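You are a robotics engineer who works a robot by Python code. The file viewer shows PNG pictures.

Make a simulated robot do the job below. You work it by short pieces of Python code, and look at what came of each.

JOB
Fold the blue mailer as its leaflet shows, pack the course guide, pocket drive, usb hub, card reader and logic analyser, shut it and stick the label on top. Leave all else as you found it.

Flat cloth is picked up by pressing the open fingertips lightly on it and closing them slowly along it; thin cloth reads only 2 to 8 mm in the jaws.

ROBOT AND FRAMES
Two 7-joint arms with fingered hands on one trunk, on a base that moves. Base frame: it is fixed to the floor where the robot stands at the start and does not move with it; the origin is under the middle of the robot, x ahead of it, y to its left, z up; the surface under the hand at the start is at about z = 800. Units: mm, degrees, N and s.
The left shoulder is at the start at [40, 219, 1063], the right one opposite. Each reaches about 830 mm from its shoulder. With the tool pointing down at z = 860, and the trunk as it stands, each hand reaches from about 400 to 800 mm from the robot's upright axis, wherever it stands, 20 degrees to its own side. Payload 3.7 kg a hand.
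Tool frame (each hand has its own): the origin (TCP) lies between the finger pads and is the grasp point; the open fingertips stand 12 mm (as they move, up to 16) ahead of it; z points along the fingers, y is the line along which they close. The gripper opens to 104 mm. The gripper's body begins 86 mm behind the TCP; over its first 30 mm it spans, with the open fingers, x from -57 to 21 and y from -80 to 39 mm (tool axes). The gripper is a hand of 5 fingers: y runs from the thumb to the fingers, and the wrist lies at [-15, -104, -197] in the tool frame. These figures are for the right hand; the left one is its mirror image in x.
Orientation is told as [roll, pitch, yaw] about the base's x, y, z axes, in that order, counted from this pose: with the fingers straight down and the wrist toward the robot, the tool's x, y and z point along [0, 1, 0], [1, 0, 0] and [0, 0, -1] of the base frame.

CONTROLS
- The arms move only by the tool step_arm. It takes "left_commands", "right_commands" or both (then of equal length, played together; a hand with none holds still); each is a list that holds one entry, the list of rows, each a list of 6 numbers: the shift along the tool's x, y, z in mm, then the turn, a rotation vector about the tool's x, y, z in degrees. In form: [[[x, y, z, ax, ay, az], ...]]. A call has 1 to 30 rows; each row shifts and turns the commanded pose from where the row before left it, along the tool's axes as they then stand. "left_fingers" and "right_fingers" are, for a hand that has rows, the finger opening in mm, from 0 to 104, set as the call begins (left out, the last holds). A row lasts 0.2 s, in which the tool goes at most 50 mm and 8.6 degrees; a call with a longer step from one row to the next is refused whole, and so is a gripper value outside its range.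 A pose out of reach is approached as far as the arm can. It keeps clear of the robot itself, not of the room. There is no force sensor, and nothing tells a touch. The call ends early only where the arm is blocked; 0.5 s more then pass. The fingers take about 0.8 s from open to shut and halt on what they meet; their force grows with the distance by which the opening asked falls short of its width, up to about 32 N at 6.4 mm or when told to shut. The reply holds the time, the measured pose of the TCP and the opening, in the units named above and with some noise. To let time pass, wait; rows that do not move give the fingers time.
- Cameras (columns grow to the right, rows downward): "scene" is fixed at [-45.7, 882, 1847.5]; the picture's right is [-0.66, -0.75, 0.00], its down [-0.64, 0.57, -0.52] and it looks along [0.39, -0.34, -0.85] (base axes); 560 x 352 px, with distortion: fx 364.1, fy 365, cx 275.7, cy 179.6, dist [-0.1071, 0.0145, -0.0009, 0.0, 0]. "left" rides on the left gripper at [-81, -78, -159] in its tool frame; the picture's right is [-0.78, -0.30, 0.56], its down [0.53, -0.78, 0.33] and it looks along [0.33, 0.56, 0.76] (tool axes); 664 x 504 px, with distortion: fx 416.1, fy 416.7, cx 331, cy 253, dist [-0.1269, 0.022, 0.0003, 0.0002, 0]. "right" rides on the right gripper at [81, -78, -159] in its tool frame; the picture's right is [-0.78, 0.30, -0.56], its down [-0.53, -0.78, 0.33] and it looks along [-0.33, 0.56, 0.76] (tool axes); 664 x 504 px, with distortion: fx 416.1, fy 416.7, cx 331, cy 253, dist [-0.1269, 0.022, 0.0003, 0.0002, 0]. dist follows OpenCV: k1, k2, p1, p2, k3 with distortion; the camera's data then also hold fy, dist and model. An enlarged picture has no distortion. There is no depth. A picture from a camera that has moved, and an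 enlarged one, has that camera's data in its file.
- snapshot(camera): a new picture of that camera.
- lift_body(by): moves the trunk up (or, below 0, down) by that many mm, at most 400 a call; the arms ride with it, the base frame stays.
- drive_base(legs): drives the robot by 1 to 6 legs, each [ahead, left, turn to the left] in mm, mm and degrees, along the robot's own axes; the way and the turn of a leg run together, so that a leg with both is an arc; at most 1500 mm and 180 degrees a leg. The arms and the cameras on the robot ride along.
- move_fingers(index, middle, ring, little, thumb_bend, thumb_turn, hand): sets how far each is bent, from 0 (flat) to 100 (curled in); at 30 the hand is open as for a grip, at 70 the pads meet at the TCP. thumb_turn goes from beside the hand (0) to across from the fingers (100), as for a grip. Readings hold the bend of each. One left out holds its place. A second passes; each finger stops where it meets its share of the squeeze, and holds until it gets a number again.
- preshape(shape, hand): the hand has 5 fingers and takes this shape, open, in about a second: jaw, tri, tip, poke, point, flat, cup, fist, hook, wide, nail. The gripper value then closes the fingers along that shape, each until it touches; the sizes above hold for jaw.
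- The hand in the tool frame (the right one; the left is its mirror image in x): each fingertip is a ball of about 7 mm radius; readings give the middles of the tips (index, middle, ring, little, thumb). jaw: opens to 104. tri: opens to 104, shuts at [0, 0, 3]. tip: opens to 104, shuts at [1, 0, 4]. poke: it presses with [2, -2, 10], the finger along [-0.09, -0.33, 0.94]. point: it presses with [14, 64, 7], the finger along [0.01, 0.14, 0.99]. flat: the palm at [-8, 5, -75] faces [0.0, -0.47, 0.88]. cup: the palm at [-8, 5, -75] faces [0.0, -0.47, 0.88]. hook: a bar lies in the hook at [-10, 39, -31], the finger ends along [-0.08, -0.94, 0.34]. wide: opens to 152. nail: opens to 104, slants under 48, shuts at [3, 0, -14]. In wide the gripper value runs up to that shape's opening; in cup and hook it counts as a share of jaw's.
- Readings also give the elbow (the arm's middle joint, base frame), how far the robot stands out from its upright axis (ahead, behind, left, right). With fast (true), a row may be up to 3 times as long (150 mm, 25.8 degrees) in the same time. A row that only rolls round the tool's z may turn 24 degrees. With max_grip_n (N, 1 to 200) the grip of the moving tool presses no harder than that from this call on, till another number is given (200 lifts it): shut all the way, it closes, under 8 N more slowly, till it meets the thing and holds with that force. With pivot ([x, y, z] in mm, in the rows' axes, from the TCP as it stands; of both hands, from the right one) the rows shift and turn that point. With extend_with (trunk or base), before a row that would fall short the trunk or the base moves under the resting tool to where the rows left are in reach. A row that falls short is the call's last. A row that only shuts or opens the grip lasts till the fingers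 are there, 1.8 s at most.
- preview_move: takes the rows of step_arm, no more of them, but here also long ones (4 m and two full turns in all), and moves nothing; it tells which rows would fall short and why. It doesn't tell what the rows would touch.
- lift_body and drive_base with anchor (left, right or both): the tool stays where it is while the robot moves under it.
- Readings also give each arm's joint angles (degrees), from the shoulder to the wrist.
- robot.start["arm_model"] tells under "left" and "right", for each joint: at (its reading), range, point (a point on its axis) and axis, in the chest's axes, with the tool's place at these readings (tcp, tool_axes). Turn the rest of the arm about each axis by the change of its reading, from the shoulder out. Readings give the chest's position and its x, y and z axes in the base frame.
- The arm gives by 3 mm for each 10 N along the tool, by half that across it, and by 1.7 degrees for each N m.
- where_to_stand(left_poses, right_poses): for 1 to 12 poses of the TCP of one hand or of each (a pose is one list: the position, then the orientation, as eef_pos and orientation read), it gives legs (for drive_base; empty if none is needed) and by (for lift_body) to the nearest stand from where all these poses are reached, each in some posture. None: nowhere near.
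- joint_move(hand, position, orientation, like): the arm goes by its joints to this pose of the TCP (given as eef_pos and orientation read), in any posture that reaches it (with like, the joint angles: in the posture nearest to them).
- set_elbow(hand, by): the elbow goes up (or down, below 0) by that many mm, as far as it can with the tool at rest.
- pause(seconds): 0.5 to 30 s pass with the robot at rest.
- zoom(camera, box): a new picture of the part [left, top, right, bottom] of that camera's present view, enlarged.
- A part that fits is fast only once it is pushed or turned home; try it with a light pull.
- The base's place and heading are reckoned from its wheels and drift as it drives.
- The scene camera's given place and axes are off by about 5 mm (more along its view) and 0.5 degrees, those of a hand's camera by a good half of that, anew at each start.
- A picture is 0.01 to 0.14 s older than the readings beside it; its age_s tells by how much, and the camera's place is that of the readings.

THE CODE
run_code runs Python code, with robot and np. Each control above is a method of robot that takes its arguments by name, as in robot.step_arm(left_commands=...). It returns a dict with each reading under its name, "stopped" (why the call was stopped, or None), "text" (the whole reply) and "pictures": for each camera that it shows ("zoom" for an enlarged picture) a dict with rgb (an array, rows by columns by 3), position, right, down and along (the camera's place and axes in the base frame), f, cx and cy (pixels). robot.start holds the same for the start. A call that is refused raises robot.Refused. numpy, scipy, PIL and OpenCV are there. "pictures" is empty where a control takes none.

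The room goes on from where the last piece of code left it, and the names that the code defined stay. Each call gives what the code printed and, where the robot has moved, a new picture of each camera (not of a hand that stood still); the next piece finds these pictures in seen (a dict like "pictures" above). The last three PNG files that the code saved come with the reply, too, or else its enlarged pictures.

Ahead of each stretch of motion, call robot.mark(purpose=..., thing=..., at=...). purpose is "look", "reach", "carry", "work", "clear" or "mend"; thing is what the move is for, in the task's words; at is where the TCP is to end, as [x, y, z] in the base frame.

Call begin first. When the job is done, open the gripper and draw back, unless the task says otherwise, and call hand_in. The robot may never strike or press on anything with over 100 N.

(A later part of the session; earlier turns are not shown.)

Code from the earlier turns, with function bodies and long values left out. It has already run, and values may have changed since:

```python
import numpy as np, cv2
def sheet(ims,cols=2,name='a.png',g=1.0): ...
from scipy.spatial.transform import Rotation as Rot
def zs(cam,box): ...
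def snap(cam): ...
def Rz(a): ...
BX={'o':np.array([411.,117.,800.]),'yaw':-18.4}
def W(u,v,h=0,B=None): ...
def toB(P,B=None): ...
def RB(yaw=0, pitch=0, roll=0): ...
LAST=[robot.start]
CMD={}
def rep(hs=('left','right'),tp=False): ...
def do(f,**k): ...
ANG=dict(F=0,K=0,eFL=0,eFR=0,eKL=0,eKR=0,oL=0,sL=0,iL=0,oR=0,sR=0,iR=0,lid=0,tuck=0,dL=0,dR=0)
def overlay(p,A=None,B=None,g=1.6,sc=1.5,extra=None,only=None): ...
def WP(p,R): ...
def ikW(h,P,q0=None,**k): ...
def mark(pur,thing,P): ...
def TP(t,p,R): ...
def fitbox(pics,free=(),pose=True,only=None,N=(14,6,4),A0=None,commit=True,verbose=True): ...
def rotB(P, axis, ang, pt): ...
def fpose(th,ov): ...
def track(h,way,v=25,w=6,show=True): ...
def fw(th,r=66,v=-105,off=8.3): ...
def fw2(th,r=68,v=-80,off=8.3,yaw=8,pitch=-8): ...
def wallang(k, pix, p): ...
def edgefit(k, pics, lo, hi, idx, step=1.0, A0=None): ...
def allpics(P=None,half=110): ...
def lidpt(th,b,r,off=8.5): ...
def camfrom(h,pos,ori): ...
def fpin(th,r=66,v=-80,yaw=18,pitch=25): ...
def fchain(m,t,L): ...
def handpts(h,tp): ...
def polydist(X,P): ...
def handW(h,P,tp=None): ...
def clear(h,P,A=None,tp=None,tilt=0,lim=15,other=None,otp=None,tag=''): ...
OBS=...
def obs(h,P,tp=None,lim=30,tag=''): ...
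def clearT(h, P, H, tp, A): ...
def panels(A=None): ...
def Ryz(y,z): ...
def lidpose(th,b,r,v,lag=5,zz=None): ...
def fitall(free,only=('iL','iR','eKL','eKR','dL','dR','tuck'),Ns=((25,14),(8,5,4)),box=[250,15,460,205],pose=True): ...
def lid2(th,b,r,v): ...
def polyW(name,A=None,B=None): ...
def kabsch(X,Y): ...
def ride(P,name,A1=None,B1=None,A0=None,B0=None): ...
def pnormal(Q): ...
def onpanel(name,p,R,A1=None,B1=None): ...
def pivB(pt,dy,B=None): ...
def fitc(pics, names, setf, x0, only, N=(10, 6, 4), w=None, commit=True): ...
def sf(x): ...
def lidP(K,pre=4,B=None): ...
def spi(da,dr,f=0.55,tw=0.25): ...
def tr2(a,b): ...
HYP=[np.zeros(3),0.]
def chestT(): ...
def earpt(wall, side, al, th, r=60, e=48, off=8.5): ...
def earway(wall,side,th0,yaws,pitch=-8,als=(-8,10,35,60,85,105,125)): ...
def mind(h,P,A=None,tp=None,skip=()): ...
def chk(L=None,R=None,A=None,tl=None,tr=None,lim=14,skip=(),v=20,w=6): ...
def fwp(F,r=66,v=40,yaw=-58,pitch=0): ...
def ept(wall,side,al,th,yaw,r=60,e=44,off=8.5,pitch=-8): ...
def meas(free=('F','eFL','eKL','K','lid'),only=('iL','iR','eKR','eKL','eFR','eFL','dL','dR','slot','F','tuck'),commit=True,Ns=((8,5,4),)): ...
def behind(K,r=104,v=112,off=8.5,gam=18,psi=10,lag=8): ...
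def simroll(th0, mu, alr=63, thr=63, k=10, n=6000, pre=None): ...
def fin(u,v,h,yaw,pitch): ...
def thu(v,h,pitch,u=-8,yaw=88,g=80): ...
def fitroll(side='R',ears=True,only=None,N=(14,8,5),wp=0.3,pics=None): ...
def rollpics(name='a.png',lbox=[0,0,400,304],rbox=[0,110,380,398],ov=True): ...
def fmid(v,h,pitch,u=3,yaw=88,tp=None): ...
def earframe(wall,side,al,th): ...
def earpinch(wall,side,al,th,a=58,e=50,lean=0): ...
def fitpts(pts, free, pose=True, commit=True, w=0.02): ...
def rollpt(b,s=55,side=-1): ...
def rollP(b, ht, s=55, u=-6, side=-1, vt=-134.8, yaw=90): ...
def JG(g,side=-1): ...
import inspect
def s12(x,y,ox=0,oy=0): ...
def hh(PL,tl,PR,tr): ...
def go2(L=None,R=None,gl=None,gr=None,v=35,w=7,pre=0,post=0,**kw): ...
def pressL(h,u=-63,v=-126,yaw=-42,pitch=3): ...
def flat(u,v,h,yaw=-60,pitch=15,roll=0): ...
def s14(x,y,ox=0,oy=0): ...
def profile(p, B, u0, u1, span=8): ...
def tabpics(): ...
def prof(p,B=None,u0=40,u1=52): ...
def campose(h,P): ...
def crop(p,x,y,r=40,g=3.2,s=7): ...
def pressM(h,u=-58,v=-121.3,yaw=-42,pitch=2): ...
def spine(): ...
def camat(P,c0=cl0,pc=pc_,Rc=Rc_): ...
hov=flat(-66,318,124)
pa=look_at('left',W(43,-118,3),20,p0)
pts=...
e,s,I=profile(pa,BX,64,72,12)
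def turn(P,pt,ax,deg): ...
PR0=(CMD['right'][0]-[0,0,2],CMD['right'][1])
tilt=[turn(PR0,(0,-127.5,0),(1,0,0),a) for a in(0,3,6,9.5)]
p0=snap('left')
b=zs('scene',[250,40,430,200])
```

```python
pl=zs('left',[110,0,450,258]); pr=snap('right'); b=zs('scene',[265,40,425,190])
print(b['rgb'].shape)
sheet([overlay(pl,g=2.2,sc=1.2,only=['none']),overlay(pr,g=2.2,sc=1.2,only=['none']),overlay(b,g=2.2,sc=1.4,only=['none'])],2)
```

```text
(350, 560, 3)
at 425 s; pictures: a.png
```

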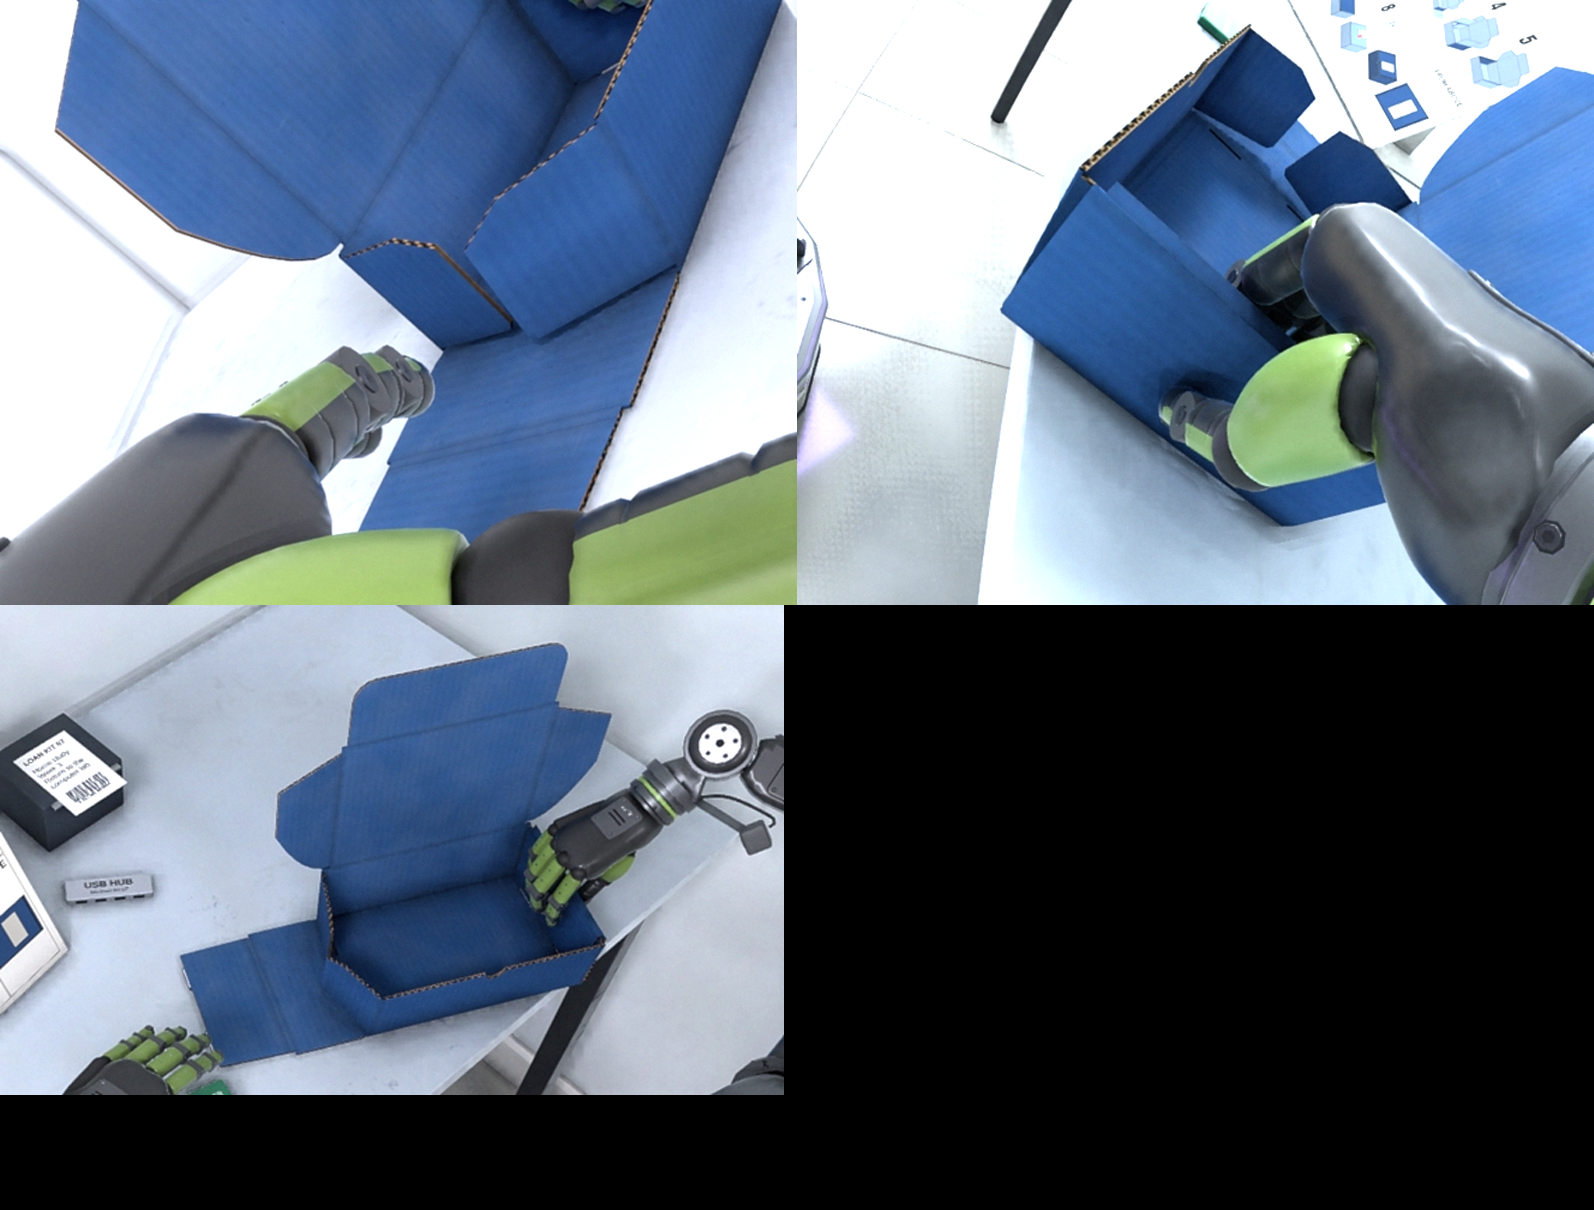

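```python
pts=[(pl,'oL',3,s12(442,349)),(pl,'oL',0,s12(679,272)),(pl,'oL',1,s12(632,407)),(pl,'oL',2,s12(387,464)),(pl,'K',2,s12(341,247)),(pl,'F',7,s12(596,125)),(pl,'base',1,s12(578,80)),
(pr,'oR',0,s12(1002,312,797)),(pr,'oR',3,s12(1283,526,797)),(pr,'F',1,s12(1083,170,797)),(pr,'slotLF',1,s12(1209,130,797)),(pr,'slotLF',0,s12(1240,158,797)),(pr,'K',2,s12(1417,205,797)),(pr,'F',7,s12(1249,27,797)),
(b,'iL',10,s14(181,956,0,605)),(b,'oL',2,s14(248,936,0,605)),(b,'oL',1,s14(296,1053,0,605)),(b,'iL',1,s14(222,1065,0,605)),(b,'F',7,s14(384,998,0,605)),(b,'F',1,s14(604,942,0,605)),(b,'lid',2,s14(345,747,0,605)),(b,'lid',1,s14(557,703,0,605))]
fitpts(pts,['br','bz','oL','F','K','lid'])
print(panels()['iL'][[1,10]].round(1),panels()['base'].round(1)); rep(tp=True)
```

```text
res mm [2.  2.8 2.6 2.1 2.3 6.1 0.8 2.7 1.5 1.  3.1 5.1 1.3 2.7 1.5 2.8 2.2 2.5
 1.2 4.9 3.2 1.5] [339.3 128.8 -26.1] {'br': 0.1, 'bz': -1.1, 'oL': -1.1, 'F': 84.8, 'K': 85.4, 'lid': -2.6}
[[-76.4 287.3  -2.2]
 [ 76.4 287.3  -2.2]] [[ -81.5 -125.6    0.2]
 [  81.5 -125.6    0.2]
 [  81.5  125.6    0.6]
 [ -81.5  125.6    0.6]]
t 424.5 stopped None chest [-139.5, 265.9, 1214.5]
left B [-177.8  389.2   77.5] err [ 0.3  3.5 -0.7] 0.2 gap 166.9 q [-12  66   9  85 118 -70 -83] elbow [  48  736 1087]
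   tipsB [[-137.1, 313.9, 121.5], [-114.8, 318.6, 117.2], [-101.8, 339.2, 119.5], [-99.1, 368.9, 129.3], [-304.0, 381.3, 149.9]] 
   tipsT [[-11.2, 93.3, -20.9], [9.6, 101.2, -14.3], [32.2, 93.0, -18.9], [51.8, 73.8, -34.1], [-106.8, -46.9, -87.3]] [3.0, 4.0, 4.0, 2.0, 1.0, 3.0]
right B [  -6.9 -125.4   35. ] err [-1.9  1.3  3. ] 0.4 gap 8.3 q [ 40  32 -45  80  91 -70 -68] elbow [ -43 -163 1010]
   tipsB [[-14.9, -112.4, 33.6], [2.6, -112.3, 34.3], [18.3, -111.8, 37.7], [33.2, -111.9, 50.6], [-8.1, -132.2, 31.8]] 
   tipsT [[5.9, 13.6, 4.0], [-11.4, 11.1, 3.0], [-27.1, 9.8, -0.4], [-41.9, 9.9, -13.4], [2.2, -7.0, 1.9]] [66.0, 68.0, 70.0, 70.0, 68.0, 100.0]
at 425 s; pictures: none, as the robot has not moved
```

```python
ANG.update(br=0,bz=0,oL=0)
PR0=(CMD['right'][0]-[0,0,1],CMD['right'][1])
tilt=[turn(PR0,(0,-125,18),(1,0,0),a) for a in(0,6,12,18)]
track('right',tilt); clear('right',tilt[-1],lim=15)
mark('work','blue mailer',tilt[-1])
go2(R=tilt,v=10,w=3,post=1); rep(('right',),tp=True)
pl=zs('left',[110,0,450,258]); pr=snap('right'); b=zs('scene',[265,40,425,190])
sheet([overlay(pl,g=2.2,sc=1.2,only=['oL','iL','K']),overlay(pr,g=2.2,sc=1.2,only=['none']),overlay(b,g=2.2,sc=1.4,only=['none'])],2)
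```

```text
right max err 0.0 end q [31, 29, -32, 70, 104, -74, -89] elbow [-64.0, -142.0, 981.0] min y elbow/wrist -160 -167 min z elbow 981
 right [-5, -131, 30] eFR:indextip -9; eKR:ring -7; oR:index -10; iR:ring -10
t 426.2 stopped None chest [-140.4, 264.6, 1214.3]
right B [  -5.3 -130.8   32.4] err [-0.3 -0.1  2.6] 0.7 gap 8.9 q [ 32  31 -35  72 106 -71 -88] elbow [ -66 -149  986]
   tipsB [[-14.0, -118.6, 34.2], [3.2, -119.6, 35.0], [19.8, -119.4, 39.0], [34.7, -122.7, 51.6], [-6.4, -136.3, 27.2]] 
   tipsT [[6.7, 12.8, 4.4], [-10.1, 9.6, 3.0], [-26.8, 9.1, -0.6], [-41.9, 9.9, -13.4], [2.2, -7.0, 1.9]] [65.0, 69.0, 70.0, 70.0, 68.0, 100.0]
at 426 s; pictures: scene, right, a.png
```

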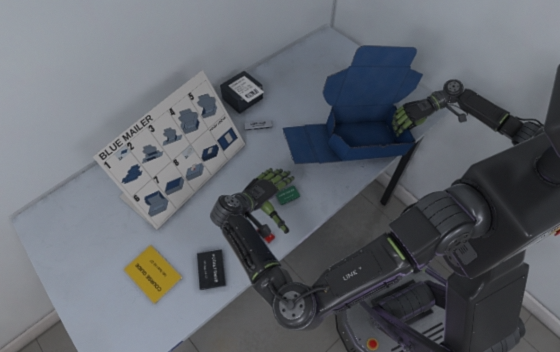

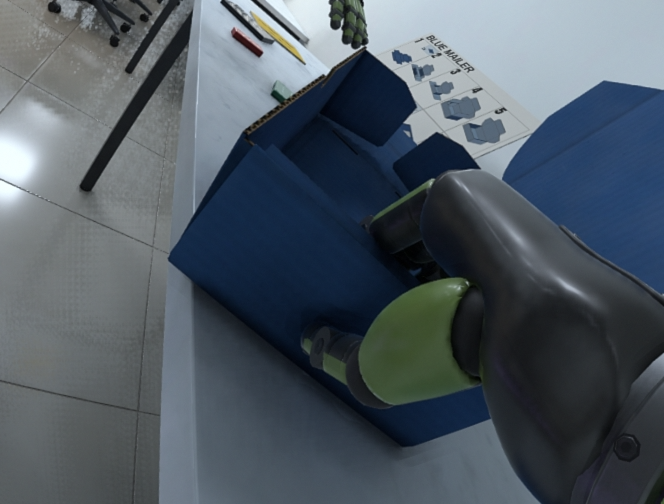

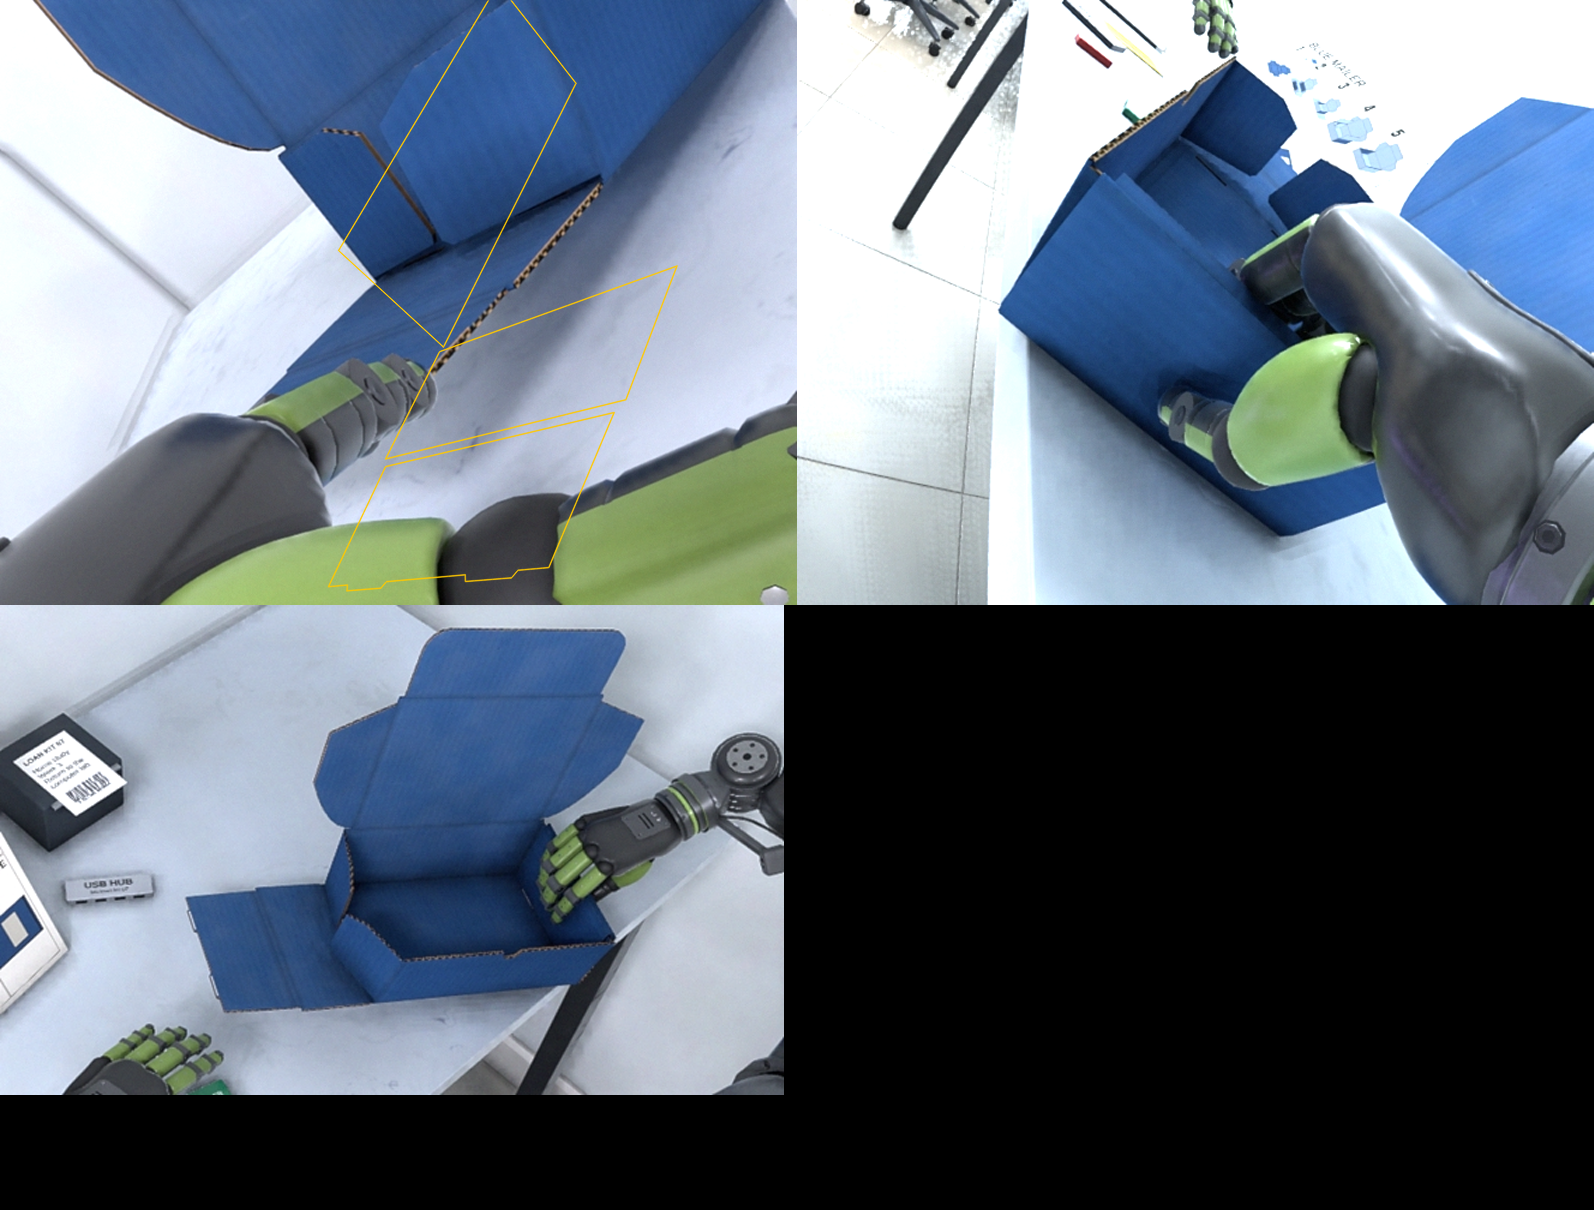

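```python
pts=[(pl,'oL',3,s12(376,281)),(pl,'oL',0,s12(601,184)),(pl,'oL',1,s12(517,289)),(pl,'K',2,s12(283,149)),
(pr,'oR',0,s12(1000,312,797)),(pr,'oR',3,s12(1280,536,797)),(pr,'F',1,s12(1090,160,797)),(pr,'K',2,s12(1400,218,797)),(pr,'F',7,s12(1234,58,797)),
(b,'iL',10,s14(186,897,0,605)),(b,'oL',2,s14(256,887,0,605)),(b,'oL',1,s14(302,1009,0,605)),(b,'iL',1,s14(224,1011,0,605)),(b,'F',7,s14(402,959,0,605)),(b,'F',1,s14(613,938,0,605)),(b,'lid',2,s14(402,697,0,605)),(b,'lid',1,s14(602,697,0,605))]
ANG.update(br=15,bz=30)
fitpts(pts,['br','bz','oL','F','K','lid'])
print(panels()['iL'][[1,10]].round(1),panels()['base'].round(1)); rep(tp=True)
```

```text
res mm [3.3 2.4 2.6 0.4 2.6 2.1 0.5 7.  3.1 1.5 1.6 0.8 1.  2.4 5.7 1.4 1.1] [343.8 125.6 -27.9] {'br': 12.1, 'bz': 25.3, 'oL': -2.0, 'F': 84.9, 'K': 89.1, 'lid': -7.6}
[[-76.4 281.6  81.7]
 [ 76.4 281.6  81.7]] [[ -81.5 -123.1    0.3]
 [  81.5 -123.1    0.3]
 [  81.5  122.5   53.1]
 [ -81.5  122.5   53.1]]
t 426.2 stopped None chest [-140.4, 264.6, 1214.3]
left B [-194.9  384.4   77.5] err [ 0.2  3.3 -0.7] 0.2 gap 167.3 q [-12  66   8  84 118 -70 -83] elbow [  50  733 1085]
   tipsB [[-152.3, 311.3, 120.7], [-129.8, 315.7, 117.2], [-117.5, 336.7, 119.5], [-114.2, 366.1, 131.3], [-320.6, 372.4, 151.4]] 
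   tipsT [[-10.9, 92.1, -20.4], [9.6, 101.2, -14.3], [32.2, 93.0, -18.9], [52.7, 75.4, -35.7], [-106.8, -46.2, -88.6]] [4.0, 4.0, 4.0, 0.0, 0.0, 2.0]
right B [  -6.9 -130.2   32.4] err [-0.3 -0.1  2.6] 0.7 gap 8.9 q [ 32  31 -35  72 106 -71 -88] elbow [ -66 -149  986]
   tipsB [[-15.9, -118.2, 34.2], [1.2, -118.7, 35.0], [17.8, -118.0, 39.0], [32.9, -120.8, 51.6], [-7.8, -135.6, 27.2]] 
   tipsT [[6.7, 12.8, 4.4], [-10.1, 9.6, 3.0], [-26.8, 9.1, -0.6], [-41.9, 9.9, -13.4], [2.2, -7.0, 1.9]] [65.0, 69.0, 70.0, 70.0, 68.0, 100.0]
at 426 s; pictures: none, as the robot has not moved
```

```python
FLT=np.array(LAST[0]['left_fingertips']); FM=np.array([9.6,101.2,-14.3])
pv=(-7,-126,0); dA=11
Rsw=[turn(CMD['right'],pv,(0,0,1),a) for a in(4,8,dA)]
BX0=dict(BX); c=W(*pv); BX['o']=c+Rz(dA)@(BX['o']-c); BX['o'][2]=801.7; BX['yaw']+=dA; print(BX)
stage=flat(-32,312,58,-62,25)
way=[flat(-45,325,90,-66,20),stage]
print(toB(CMD['left'][0]+CMD['left'][1]@FM).round())
chk(L=way,R=Rsw,tl=FLT,lim=16,skip=('oR','iR','eFR','eKR'))
for P in[stage,flat(-20,240,58,-64,25),flat(-18,215,95,-72,27),flat(-16,165,120,-82,30),flat(-14,112,140,-88,35)]:
    clear('left',P,None,FLT,lim=20); obs('left',P,FLT)
print({k:v.round().tolist() for k,v in OBS.items() if k in('reader',)})
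```

```text
{'o': array([321.95098465, 136.006537  , 801.7       ]), 'yaw': np.float64(-16.850890093115176)}
[-44. 328. 118.]
rows 5 {}
left max err 0.0 end q [-1, 45, 11, 70, 108, -80, -94] elbow [50.0, 669.0, 993.0] min y elbow/wrist 669 704 min z elbow 993
    q4 70.0 79.0 q6 -81.0 -77.0
right max err 0.0 end q [39, 25, -36, 58, 106, -85, -97] elbow [-24.0, -136.0, 997.0] min y elbow/wrist -142 -174 min z elbow 989
    q4 58.0 65.0 q6 -85.0 -79.0
 left [-81, 383, 2] table:thumb 20
    q [-1, 44, 13, 70, 106, -81, -93] e 0 elb [50, 664, 988] 
 left [-66, 313, 2] iL:index -5; table:thumb 20
    q [-1, 40, 8, 80, 102, -75, -86] e 0 elb [45, 648, 973] 
 left [-53, 292, 36] iL:ringtip 14
    q [6, 43, 1, 79, 107, -79, -86] e 0 elb [77, 651, 988] 
 left [-37, 243, 57] eFL:middletip 15
    q [17, 42, -11, 75, 110, -83, -88] e 0 elb [116, 631, 995] 
 left [-26, 186, 70] eFL:indextip 2; eKL:ringtip 12; iL:thenar 16
    q [23, 37, -16, 73, 112, -85, -88] e 0 elb [137, 599, 988] 
{'reader': [[388.0, 436.0, 815.0], [340.0, 444.0, 815.0], [357.0, 510.0, 815.0], [405.0, 497.0, 815.0]]}
at 426 s; pictures: none, as the robot has not moved
```

```python
stage=flat(-32,312,48,-62,24); way=[flat(-42,326,85,-66,20),stage]
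mark('reach','blue mailer left side wall',stage)
go2(L=way,R=Rsw,v=18,w=3); rep(tp=True)
pl=snap('left'); pr=snap('right'); b=zs('scene',[255,50,425,210])
sheet([overlay(pl,g=2.2,sc=1.2),overlay(pr,g=2.2,sc=1.2),overlay(b,g=2.2,sc=1.4)],2)
```

```text
t 428.0 stopped None chest [-139.5, 264.2, 1214.2]
left B [-79.9 384.8  -6.8] err [ 1.2  0.9 -0.6] 0.2 gap 167.3 q [ -2  52   1  69 117 -72 -97] elbow [  54  694 1017]
   tipsB [[-53.7, 312.7, 49.2], [-30.6, 312.9, 47.3], [-15.0, 331.8, 48.2], [-7.8, 361.7, 56.4], [-211.0, 403.3, 55.5]] 
   tipsT [[-10.9, 92.1, -20.4], [9.6, 101.2, -14.3], [32.2, 93.0, -18.9], [52.7, 75.4, -35.7], [-106.8, -46.2, -88.6]] [4.0, 4.0, 4.0, 0.0, 0.0, 2.0]
right B [  -8.1 -128.3   33.5] err [-1.5  1.7  3.7] 0.5 gap 8.5 q [ 39  26 -37  61 108 -83 -97] elbow [ -32 -141 1001]
   tipsB [[-16.6, -115.7, 36.3], [-0.4, -118.1, 36.4], [16.9, -117.6, 40.0], [31.7, -119.3, 52.6], [-9.5, -133.4, 28.2]] 
   tipsT [[6.1, 13.6, 3.9], [-9.5, 8.8, 2.2], [-26.8, 7.9, -1.2], [-41.9, 9.9, -13.4], [2.5, -6.7, 2.2]] [64.0, 70.0, 70.0, 70.0, 68.0, 100.0]
at 428 s; pictures: scene, right, left, a.png
```

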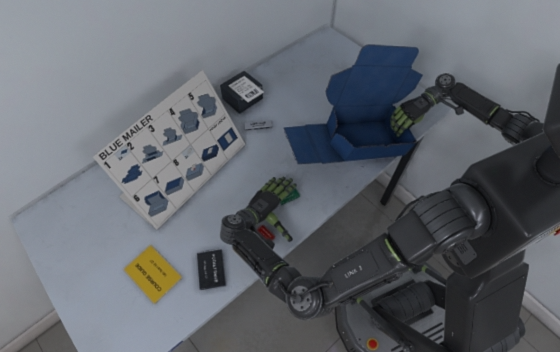

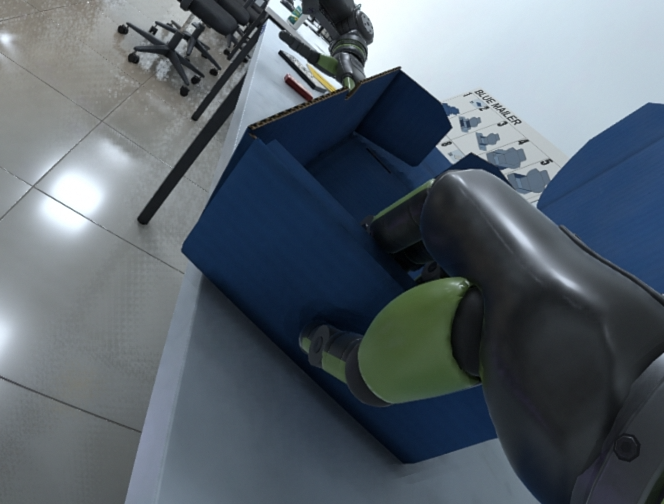

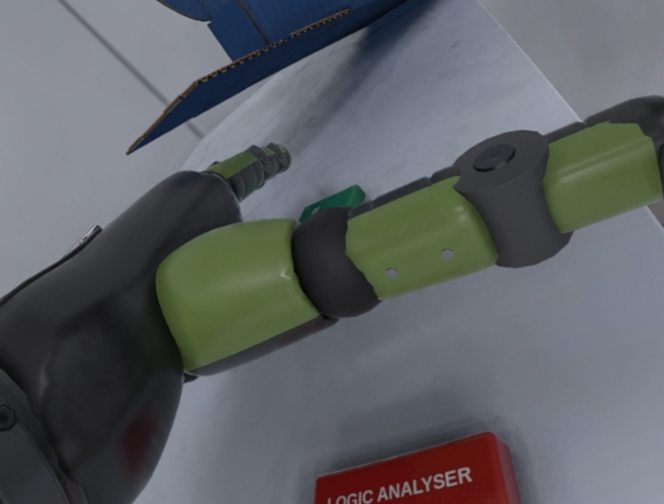

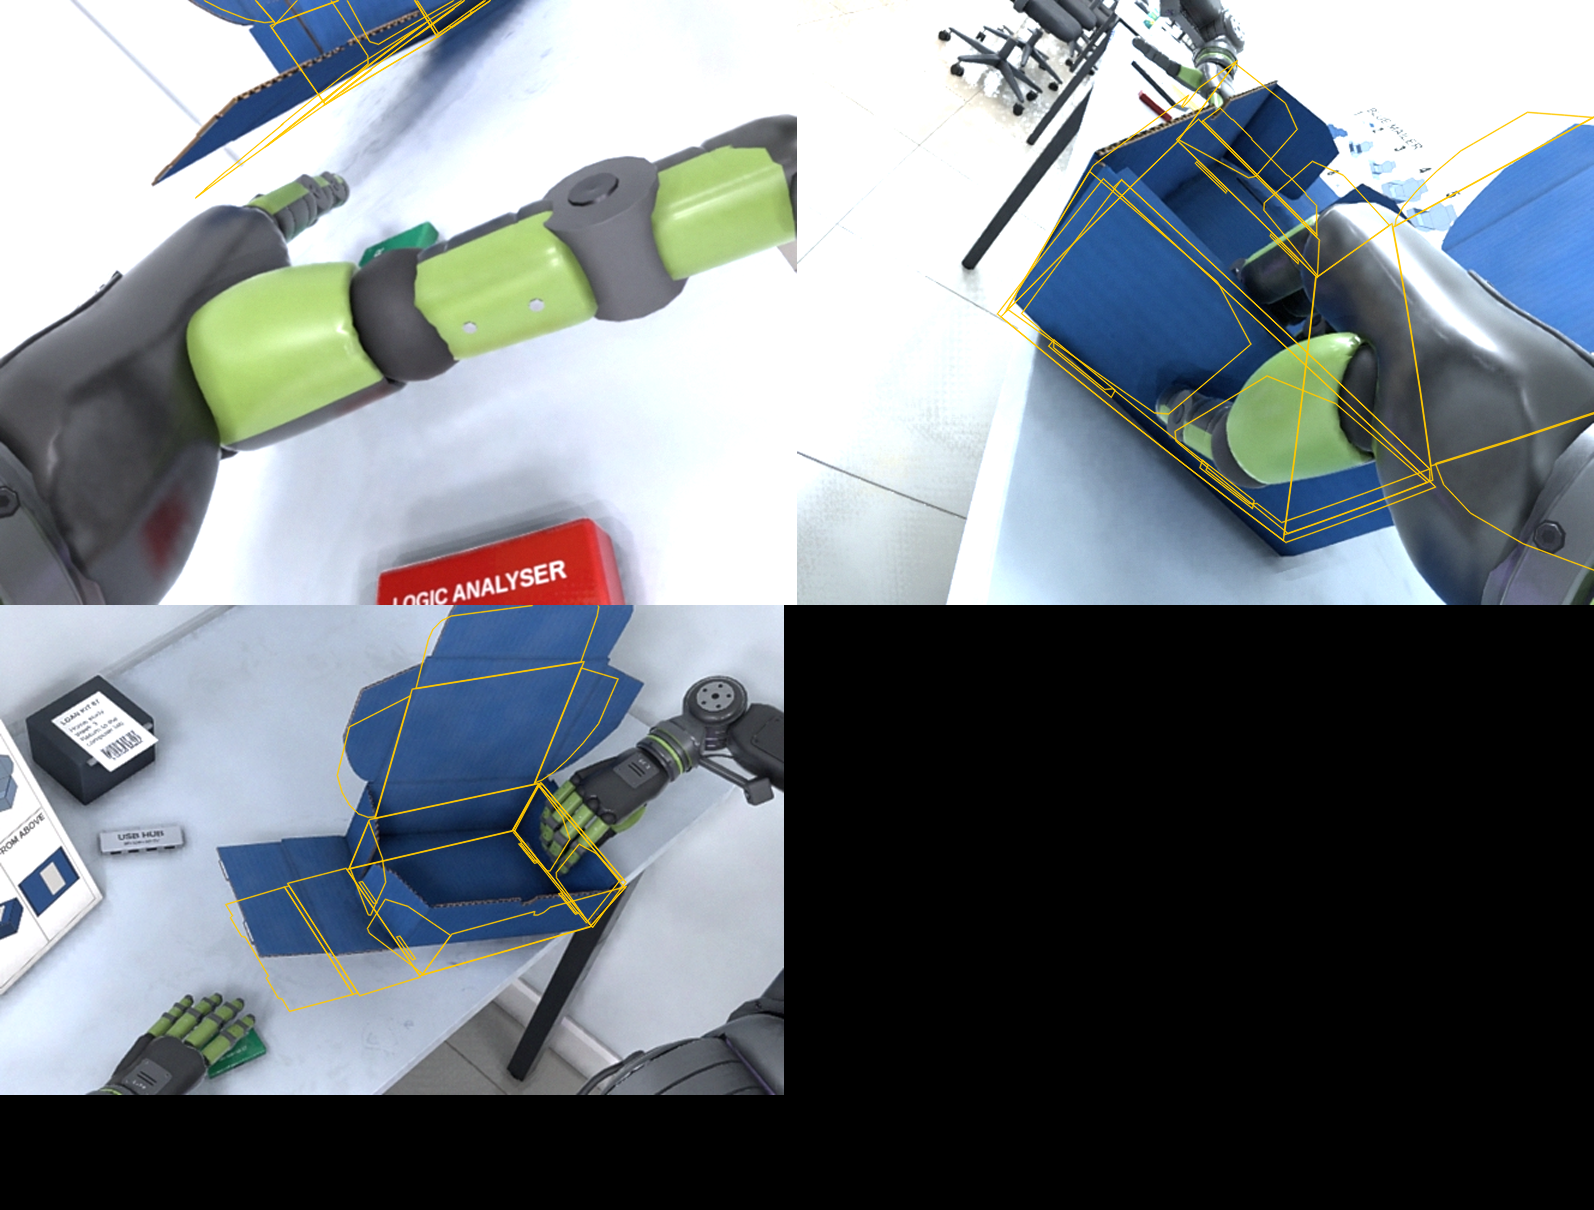

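```python
BX.update(BX0)
pts=[(pl,'iL',10,s12(154,184)),(pl,'iL',1,s12(236,99)),(pl,'K',2,s12(251,26)),
(pr,'oR',0,s12(1014,300,797)),(pr,'oR',3,s12(1284,555,797)),(pr,'F',1,s12(1096,152,797)),(pr,'F',7,s12(1276,81,797)),
(b,'iL',10,s14(218,848,0,605)),(b,'oL',2,s14(282,839,0,605)),(b,'iL',1,s14(259,956,0,605)),(b,'F',7,s14(431,906,0,605)),(b,'F',1,s14(621,886,0,605)),(b,'lid',2,s14(431,657,0,605)),(b,'lid',1,s14(610,659,0,605))]
fitpts(pts,['br','bz','oL','F','K','lid'])
print(panels()['iL'][[1,10]].round(1),panels()['base'].round(1)); rep(tp=True)
und=flat(-18,236,62,-66,25); way=[flat(-45,290,48,-58,24),flat(-22,245,52,-65,25),und]
chk(L=way,tl=FLT,lim=16)
for P in way: clear('left',P,None,FLT,lim=20); obs('left',P,FLT)
```

```text
res mm [1.3 1.2 0.2 1.3 2.3 0.6 3.9 1.7 3.1 3.4 2.2 5.5 2.7 2.1] [337.8 129.2 -25.4] {'br': 14.9, 'bz': 33.0, 'oL': -1.2, 'F': 84.6, 'K': 86.6, 'lid': -3.2}
[[-76.4 278.  105.3]
 [ 76.4 278.  105.3]] [[ -81.5 -121.7    2.1]
 [  81.5 -121.7    2.1]
 [  81.5  121.    66.8]
 [ -81.5  121.    66.8]]
t 428.0 stopped None chest [-139.5, 264.2, 1214.2]
left B [-153.2  368.2   -6.8] err [ 1.1  1.  -0.6] 0.2 gap 167.3 q [ -2  52   1  69 117 -72 -97] elbow [  54  694 1017]
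   tipsB [[-116.6, 300.7, 49.2], [-93.7, 304.3, 47.3], [-81.2, 325.3, 48.2], [-78.4, 355.9, 56.4], [-285.6, 367.1, 55.5]] 
   tipsT [[-10.9, 92.1, -20.4], [9.6, 101.2, -14.3], [32.2, 93.0, -18.9], [52.7, 75.4, -35.7], [-106.8, -46.2, -88.6]] [4.0, 4.0, 4.0, 0.0, 0.0, 2.0]
right B [  -6.3 -128.7   33.5] err [-1.8  1.5  3.7] 0.5 gap 8.5 q [ 39  26 -37  61 108 -83 -97] elbow [ -32 -141 1001]
   tipsB [[-16.5, -117.5, 36.3], [-0.1, -117.4, 36.4], [16.9, -114.4, 40.0], [31.8, -113.9, 52.6], [-6.8, -133.9, 28.2]] 
   tipsT [[6.1, 13.6, 3.9], [-9.5, 8.8, 2.2], [-26.8, 7.9, -1.2], [-41.9, 9.9, -13.4], [2.5, -6.7, 2.2]] [64.0, 70.0, 70.0, 70.0, 68.0, 100.0]
rows 7 {('left', 'table'): (12, 'thumb', 0), ('left', 'iL'): (13, 'index', 6)}
left max err 0.0 end q [26, 40, -9, 53, 103, -86, -98] elbow [147.0, 609.0, 1002.0] min y elbow/wrist 609 614 min z elbow 999
    q4 52.0 64.0 q6 -86.0 -78.0
 left [-99, 358, -6] table:thumb 12
    q [16, 43, 0, 56, 103, -83, -97] e 0 elb [112, 637, 997] 
 left [-67, 319, -4] table:thumb 14
    q [25, 40, -10, 51, 104, -85, -100] e 0 elb [145, 611, 1002] reader:thenar 17
 left [-62, 310, 6] iL:index 13
    q [26, 40, -11, 53, 104, -85, -98] e 0 elb [147, 611, 1004] reader:thumb 20
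at 428 s; pictures: none, as the robot has not moved
```

```python
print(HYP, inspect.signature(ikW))
def reach(h,P,like=None):
    q,e,pts=ikW(h,P,like if like is not None else LAST[0][h+'_joint angles']); return q.round().astype(int).tolist(),round(e,1),round(float(np.linalg.norm(pts[5]-pts[1])))
A0={'br':0,'bz':0}
for nm,P in[('und',flat(-18,232,80,-68,30)),('up',flat(-16,165,120,-80,32)),('top',flat(-14,112,140,-86,35))]+[(f'roll{b}',rollP(b,ht,side=1)[0]) for b,ht in[(50,55),(94,40),(115,52),(140,48),(178,34)]]:
    print(nm,toB(P[0]).round(),reach('left',P))
for yaw in(88,60,30):
    P=WP((0,-25,13),RB(yaw)); print(yaw,reach('right',P))
```

```text
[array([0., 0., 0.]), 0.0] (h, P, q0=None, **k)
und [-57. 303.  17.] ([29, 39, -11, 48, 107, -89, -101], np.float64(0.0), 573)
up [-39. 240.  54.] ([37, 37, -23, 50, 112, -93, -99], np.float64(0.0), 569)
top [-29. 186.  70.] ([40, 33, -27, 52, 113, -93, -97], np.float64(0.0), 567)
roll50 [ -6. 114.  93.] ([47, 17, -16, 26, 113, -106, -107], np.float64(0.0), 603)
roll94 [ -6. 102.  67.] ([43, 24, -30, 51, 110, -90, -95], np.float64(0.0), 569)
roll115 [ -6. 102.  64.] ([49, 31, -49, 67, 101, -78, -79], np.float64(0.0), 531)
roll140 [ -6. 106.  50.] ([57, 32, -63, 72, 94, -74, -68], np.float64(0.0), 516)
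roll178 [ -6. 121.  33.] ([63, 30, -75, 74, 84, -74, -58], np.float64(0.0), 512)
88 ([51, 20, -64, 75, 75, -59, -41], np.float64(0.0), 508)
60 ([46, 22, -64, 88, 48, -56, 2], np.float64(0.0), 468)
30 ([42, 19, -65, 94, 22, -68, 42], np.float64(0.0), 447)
at 428 s; pictures: none, as the robot has not moved
```

```python
und=flat(-16,232,77,-68,30); way=[flat(-45,285,52,-58,25),flat(-20,242,64,-66,28),und]
chk(L=way,tl=FLT,lim=12)
mark('reach','blue mailer left side wall',und)
go2(L=way,v=22,w=4); rep(tp=True)
pl=snap('left'); b=zs('scene',[255,50,425,210])
sheet([overlay(pl,g=2.2,sc=1.2,only=['iL','oL']),overlay(b,g=2.2,sc=1.4)],2)
```

```text
rows 7 {('left', 'iL'): (3, 'middle', 6)}
left max err 0.0 end q [29, 38, -9, 47, 105, -90, -102] elbow [160.0, 596.0, 1004.0] min y elbow/wrist 596 614 min z elbow 996
    q4 47.0 65.0 q6 -90.0 -78.0
t 429.6 stopped None chest [-139.0, 263.5, 1212.8]
left B [-54.6 304.7  12.8] err [ 0.4  1.6 -1.2] 0.2 gap 167.3 q [  30   40  -15   47  111  -87 -102] elbow [ 161  608 1009]
   tipsB [[-38.5, 236.3, 76.7], [-15.4, 233.8, 75.9], [2.0, 251.1, 75.7], [12.1, 280.7, 81.4], [-185.3, 342.7, 66.4]] 
   tipsT [[-10.9, 92.1, -20.4], [9.6, 101.2, -14.3], [32.2, 93.0, -18.9], [52.7, 75.4, -35.7], [-106.8, -46.2, -88.6]] [4.0, 4.0, 4.0, 0.0, 0.0, 2.0]
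right B [  -6.7 -128.7   33.2] err [-2.2  1.5  3.4] 0.5 gap 8.8 q [ 39  27 -37  61 108 -83 -96] elbow [ -29 -141 1000]
   tipsB [[-17.0, -117.5, 36.0], [-0.6, -117.4, 36.1], [17.3, -115.4, 38.3], [31.4, -113.9, 52.3], [-7.7, -133.6, 28.1]] 
   tipsT [[6.1, 13.6, 3.9], [-9.5, 8.8, 2.2], [-27.2, 6.1, -0.5], [-41.9, 9.9, -13.4], [2.8, -6.2, 2.2]] [65.0, 70.0, 70.0, 70.0, 68.0, 100.0]
at 430 s; pictures: scene, left, a.png
```

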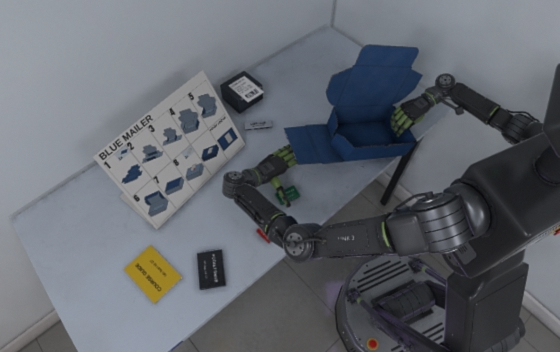

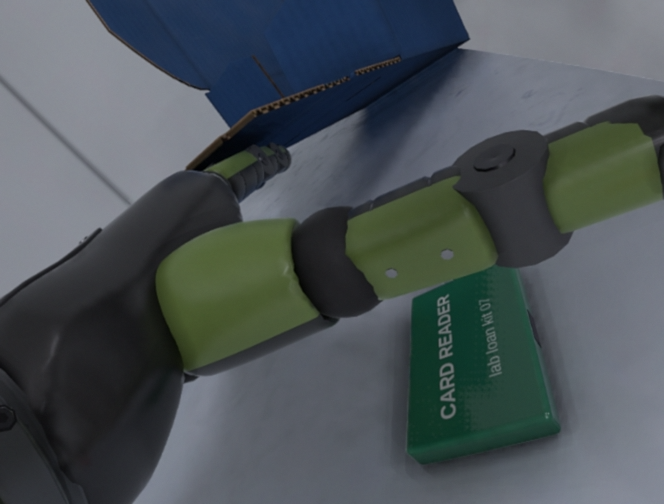

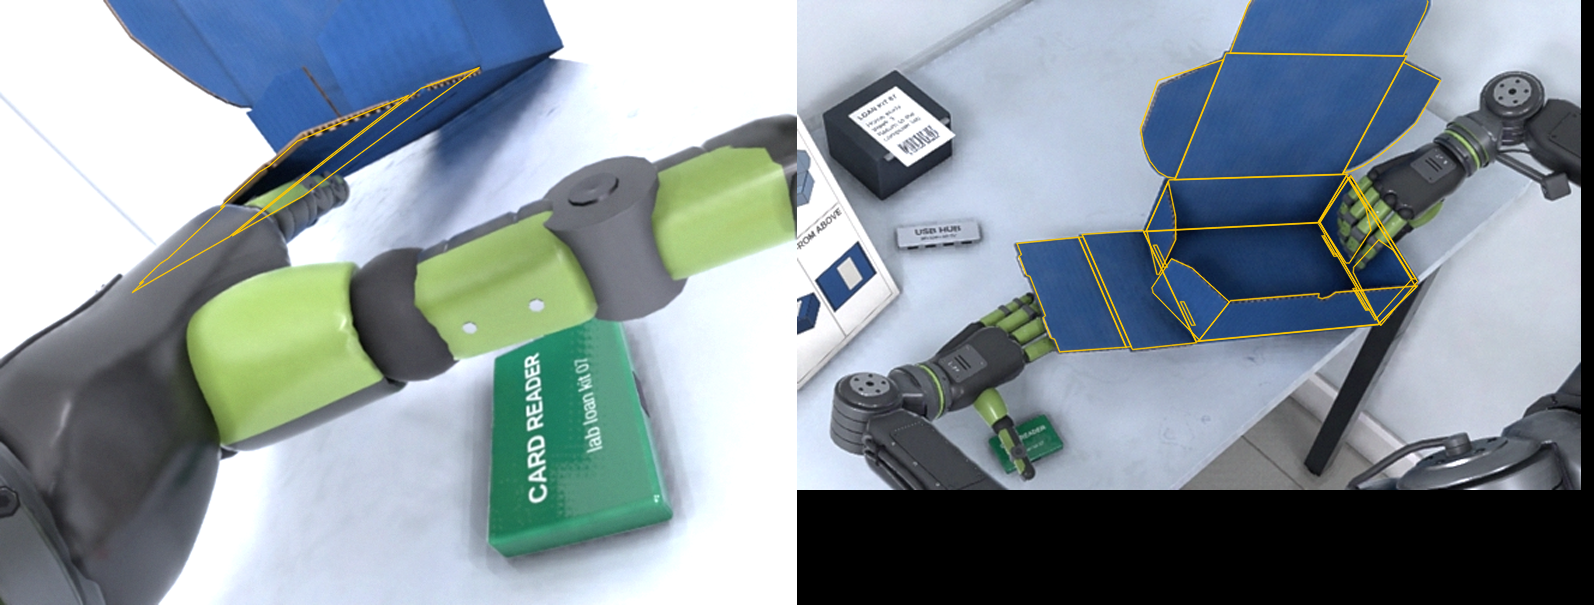

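```python
J66=JG(66)
way=[WP((-5,-138,66),RB(92,25)),WP((-5,-146,100),RB(90,20)),WP((-8,-118,126),RB(88,12)),WP((-10,-65,118),RB(86,5)),WP((-10,-27,85),RB(85,2)),WP((-10,-25,62),RB(85,2))]
chk(R=way,tr=J66,lim=12)
mark('reach','blue mailer floor',way[-1])
go2(R=way,gr=66,v=30,pre=2,max_grip_n=200); rep(tp=True)
pl=snap('left'); b=zs('scene',[255,50,425,210]); pr=snap('right')
sheet([overlay(pl,g=2.2,sc=1.2,only=['iL','oL']),overlay(b,g=2.2,sc=1.4),overlay(pr,g=2.4,sc=1.2,only=['none'])],2)
```

```text
rows 13 {('right', 'eFR'): (11, 'index', 0), ('right', 'oR'): (12, 'index', 0), ('right', 'iR'): (6, 'index', 0), ('right', 'base'): (12, 'indextip', 12)}
right max err 0.0 end q [52, 24, -63, 86, 74, -61, -30] elbow [22.0, -140.0, 1038.0] min y elbow/wrist -187 -171 min z elbow 991
    q4 68.0 95.0 q6 -78.0 -61.0
t 434.1 stopped None chest [-138.4, 266.0, 1213.2]
left B [-54.3 305.2  12.6] err [ 0.7  2.1 -1.4] 0.3 gap 167.3 q [  30   40  -15   47  111  -87 -102] elbow [ 156  608 1012]
   tipsB [[-38.1, 236.8, 76.5], [-14.5, 234.6, 74.8], [2.4, 251.6, 75.5], [12.5, 281.3, 81.2], [-185.1, 343.0, 67.6]] 
   tipsT [[-10.9, 92.1, -20.4], [10.1, 100.7, -13.5], [32.2, 93.0, -18.9], [52.7, 75.4, -35.7], [-106.8, -45.6, -89.8]] [4.0, 4.0, 4.0, 0.0, 0.0, 2.0]
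right B [-13.  -24.8  63.7] err [-3.   0.2  1.7] 0.2 gap 65.6 q [ 48  22 -55  87  69 -66 -32] elbow [  13 -128 1019]
   tipsB [[-15.8, 15.8, 60.9], [1.0, 14.3, 61.3], [17.4, 13.8, 65.7], [33.5, 12.2, 78.2], [-16.9, -65.3, 59.6]] 
   tipsT [[6.2, 40.1, 4.2], [-10.6, 40.1, 3.8], [-27.0, 41.1, -0.5], [-43.2, 41.3, -13.0], [0.5, -40.8, 2.7]] [45.0, 45.0, 45.0, 46.0, 45.0, 99.0]
at 434 s; pictures: scene, right, a.png
```

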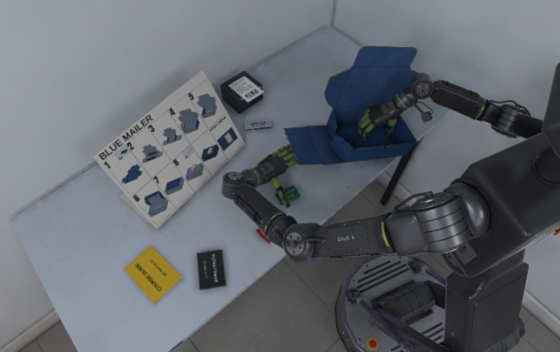

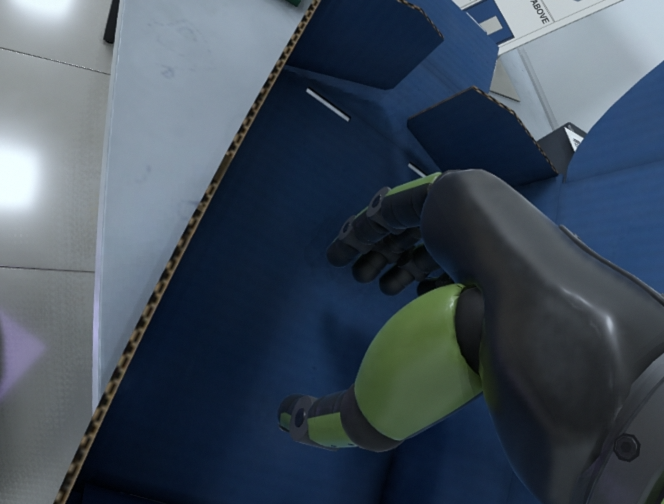

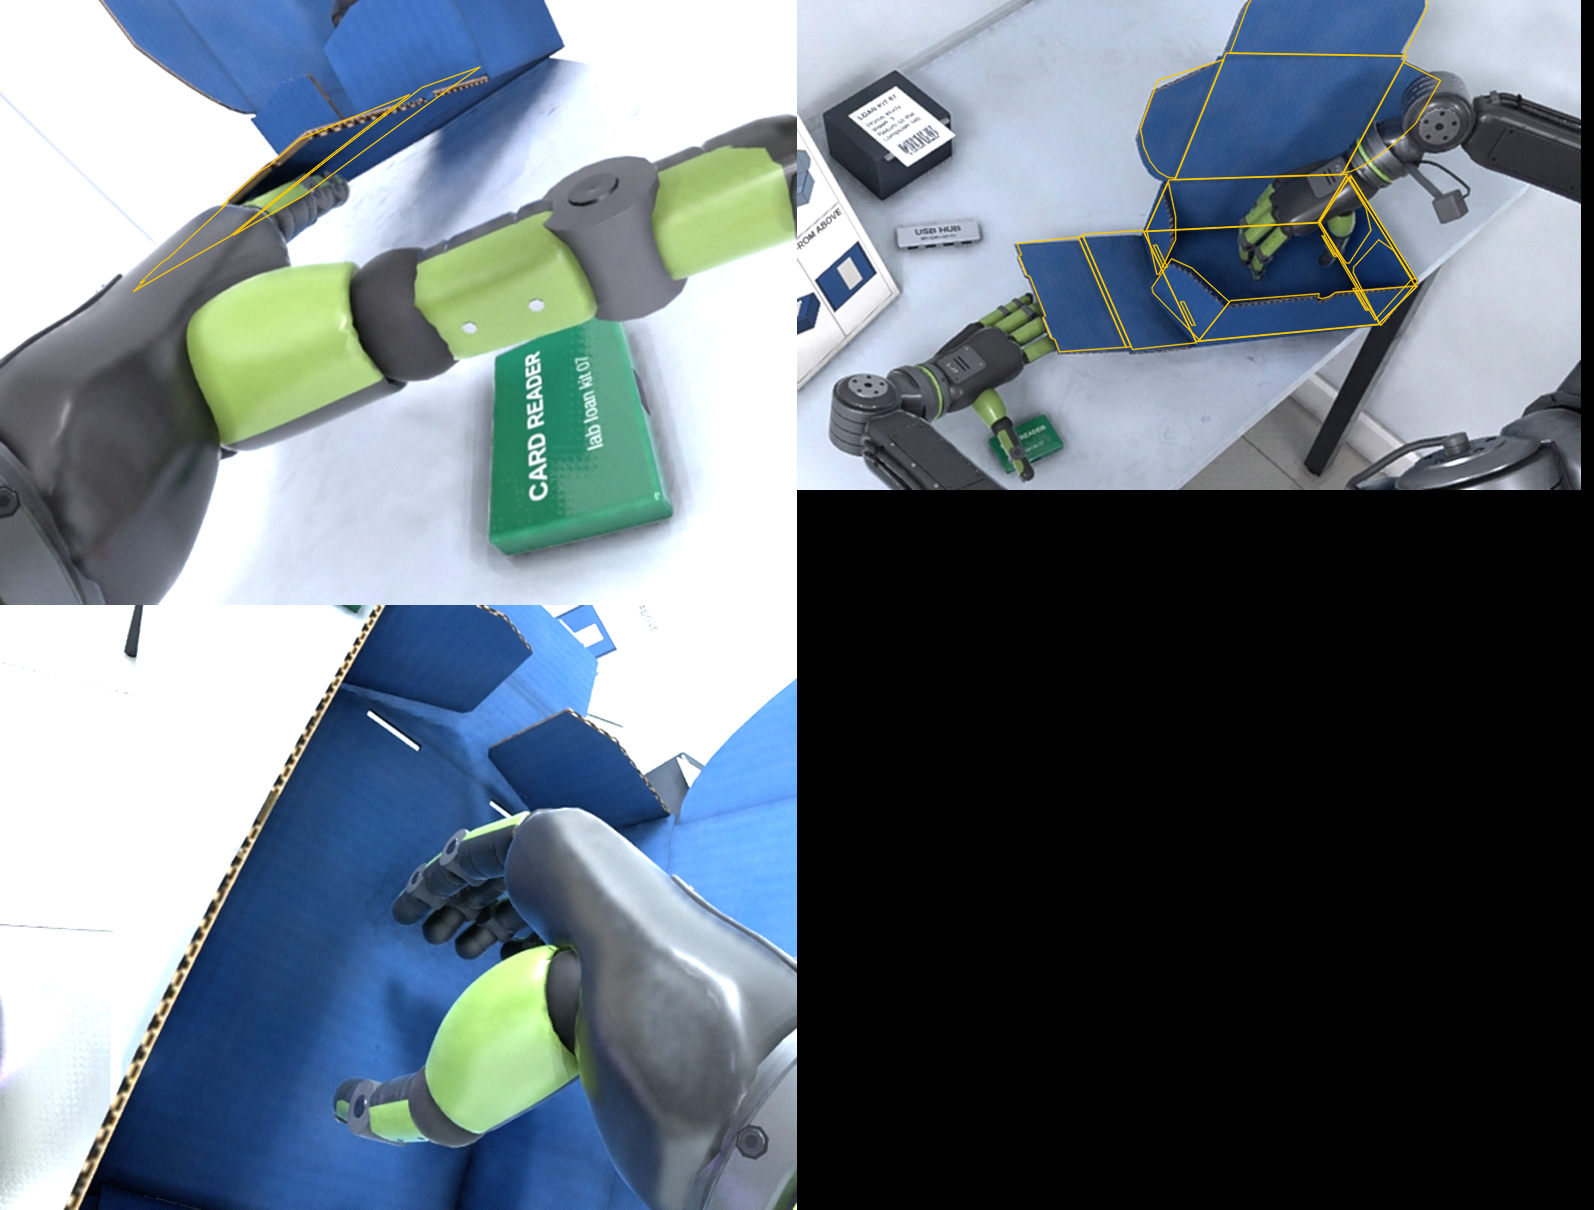

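```python
way=[WP((-8,-24,45),RB(85,2)),WP((-8,-21,15),RB(85,1)),WP((-8,-21,4),RB(85,1))]
mark('work','blue mailer left side wall',way[-1])
go2(R=way,v=10,post=1); rep(tp=True)
ANG.update(br=0,bz=0,oL=38)
pl=snap('left'); b=zs('scene',[255,50,425,210]); pr=snap('right')
sheet([overlay(pl,g=2.2,sc=1.2),overlay(b,g=2.2,sc=1.4),overlay(pr,g=2.4,sc=1.2)],2)
```

```text
t 436.0 stopped None chest [-139.5, 266.3, 1214.2]
left B [-54.  305.1  14. ] err [ 1.1  2.1 -0. ] 0.3 gap 167.9 q [  30   40  -15   47  111  -87 -102] elbow [ 160  606 1012]
   tipsB [[-37.6, 236.2, 79.7], [-13.7, 233.0, 84.4], [2.9, 251.7, 76.9], [12.9, 281.4, 82.6], [-184.8, 342.7, 69.0]] 
   tipsT [[-11.1, 93.5, -21.7], [9.8, 106.2, -19.8], [32.2, 93.0, -18.9], [52.7, 75.4, -35.7], [-106.8, -45.6, -89.8]] [2.0, 0.0, 4.0, 0.0, 0.0, 2.0]
right B [ -8.8 -18.8  12. ] err [-0.8  2.2  8. ] 0.4 gap 65.3 q [ 45  19 -57  79  67 -62 -37] elbow [  11 -106 1006]
   tipsB [[-11.4, 21.8, 8.3], [5.3, 20.3, 8.8], [21.7, 19.8, 13.2], [37.8, 18.4, 25.8], [-12.6, -60.3, 8.7]] 
   tipsT [[6.2, 40.1, 4.2], [-10.6, 40.1, 3.8], [-27.0, 41.1, -0.5], [-43.2, 41.3, -13.0], [0.2, -41.8, 2.7]] [45.0, 45.0, 45.0, 46.0, 45.0, 99.0]
at 436 s; pictures: scene, right, a.png
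```

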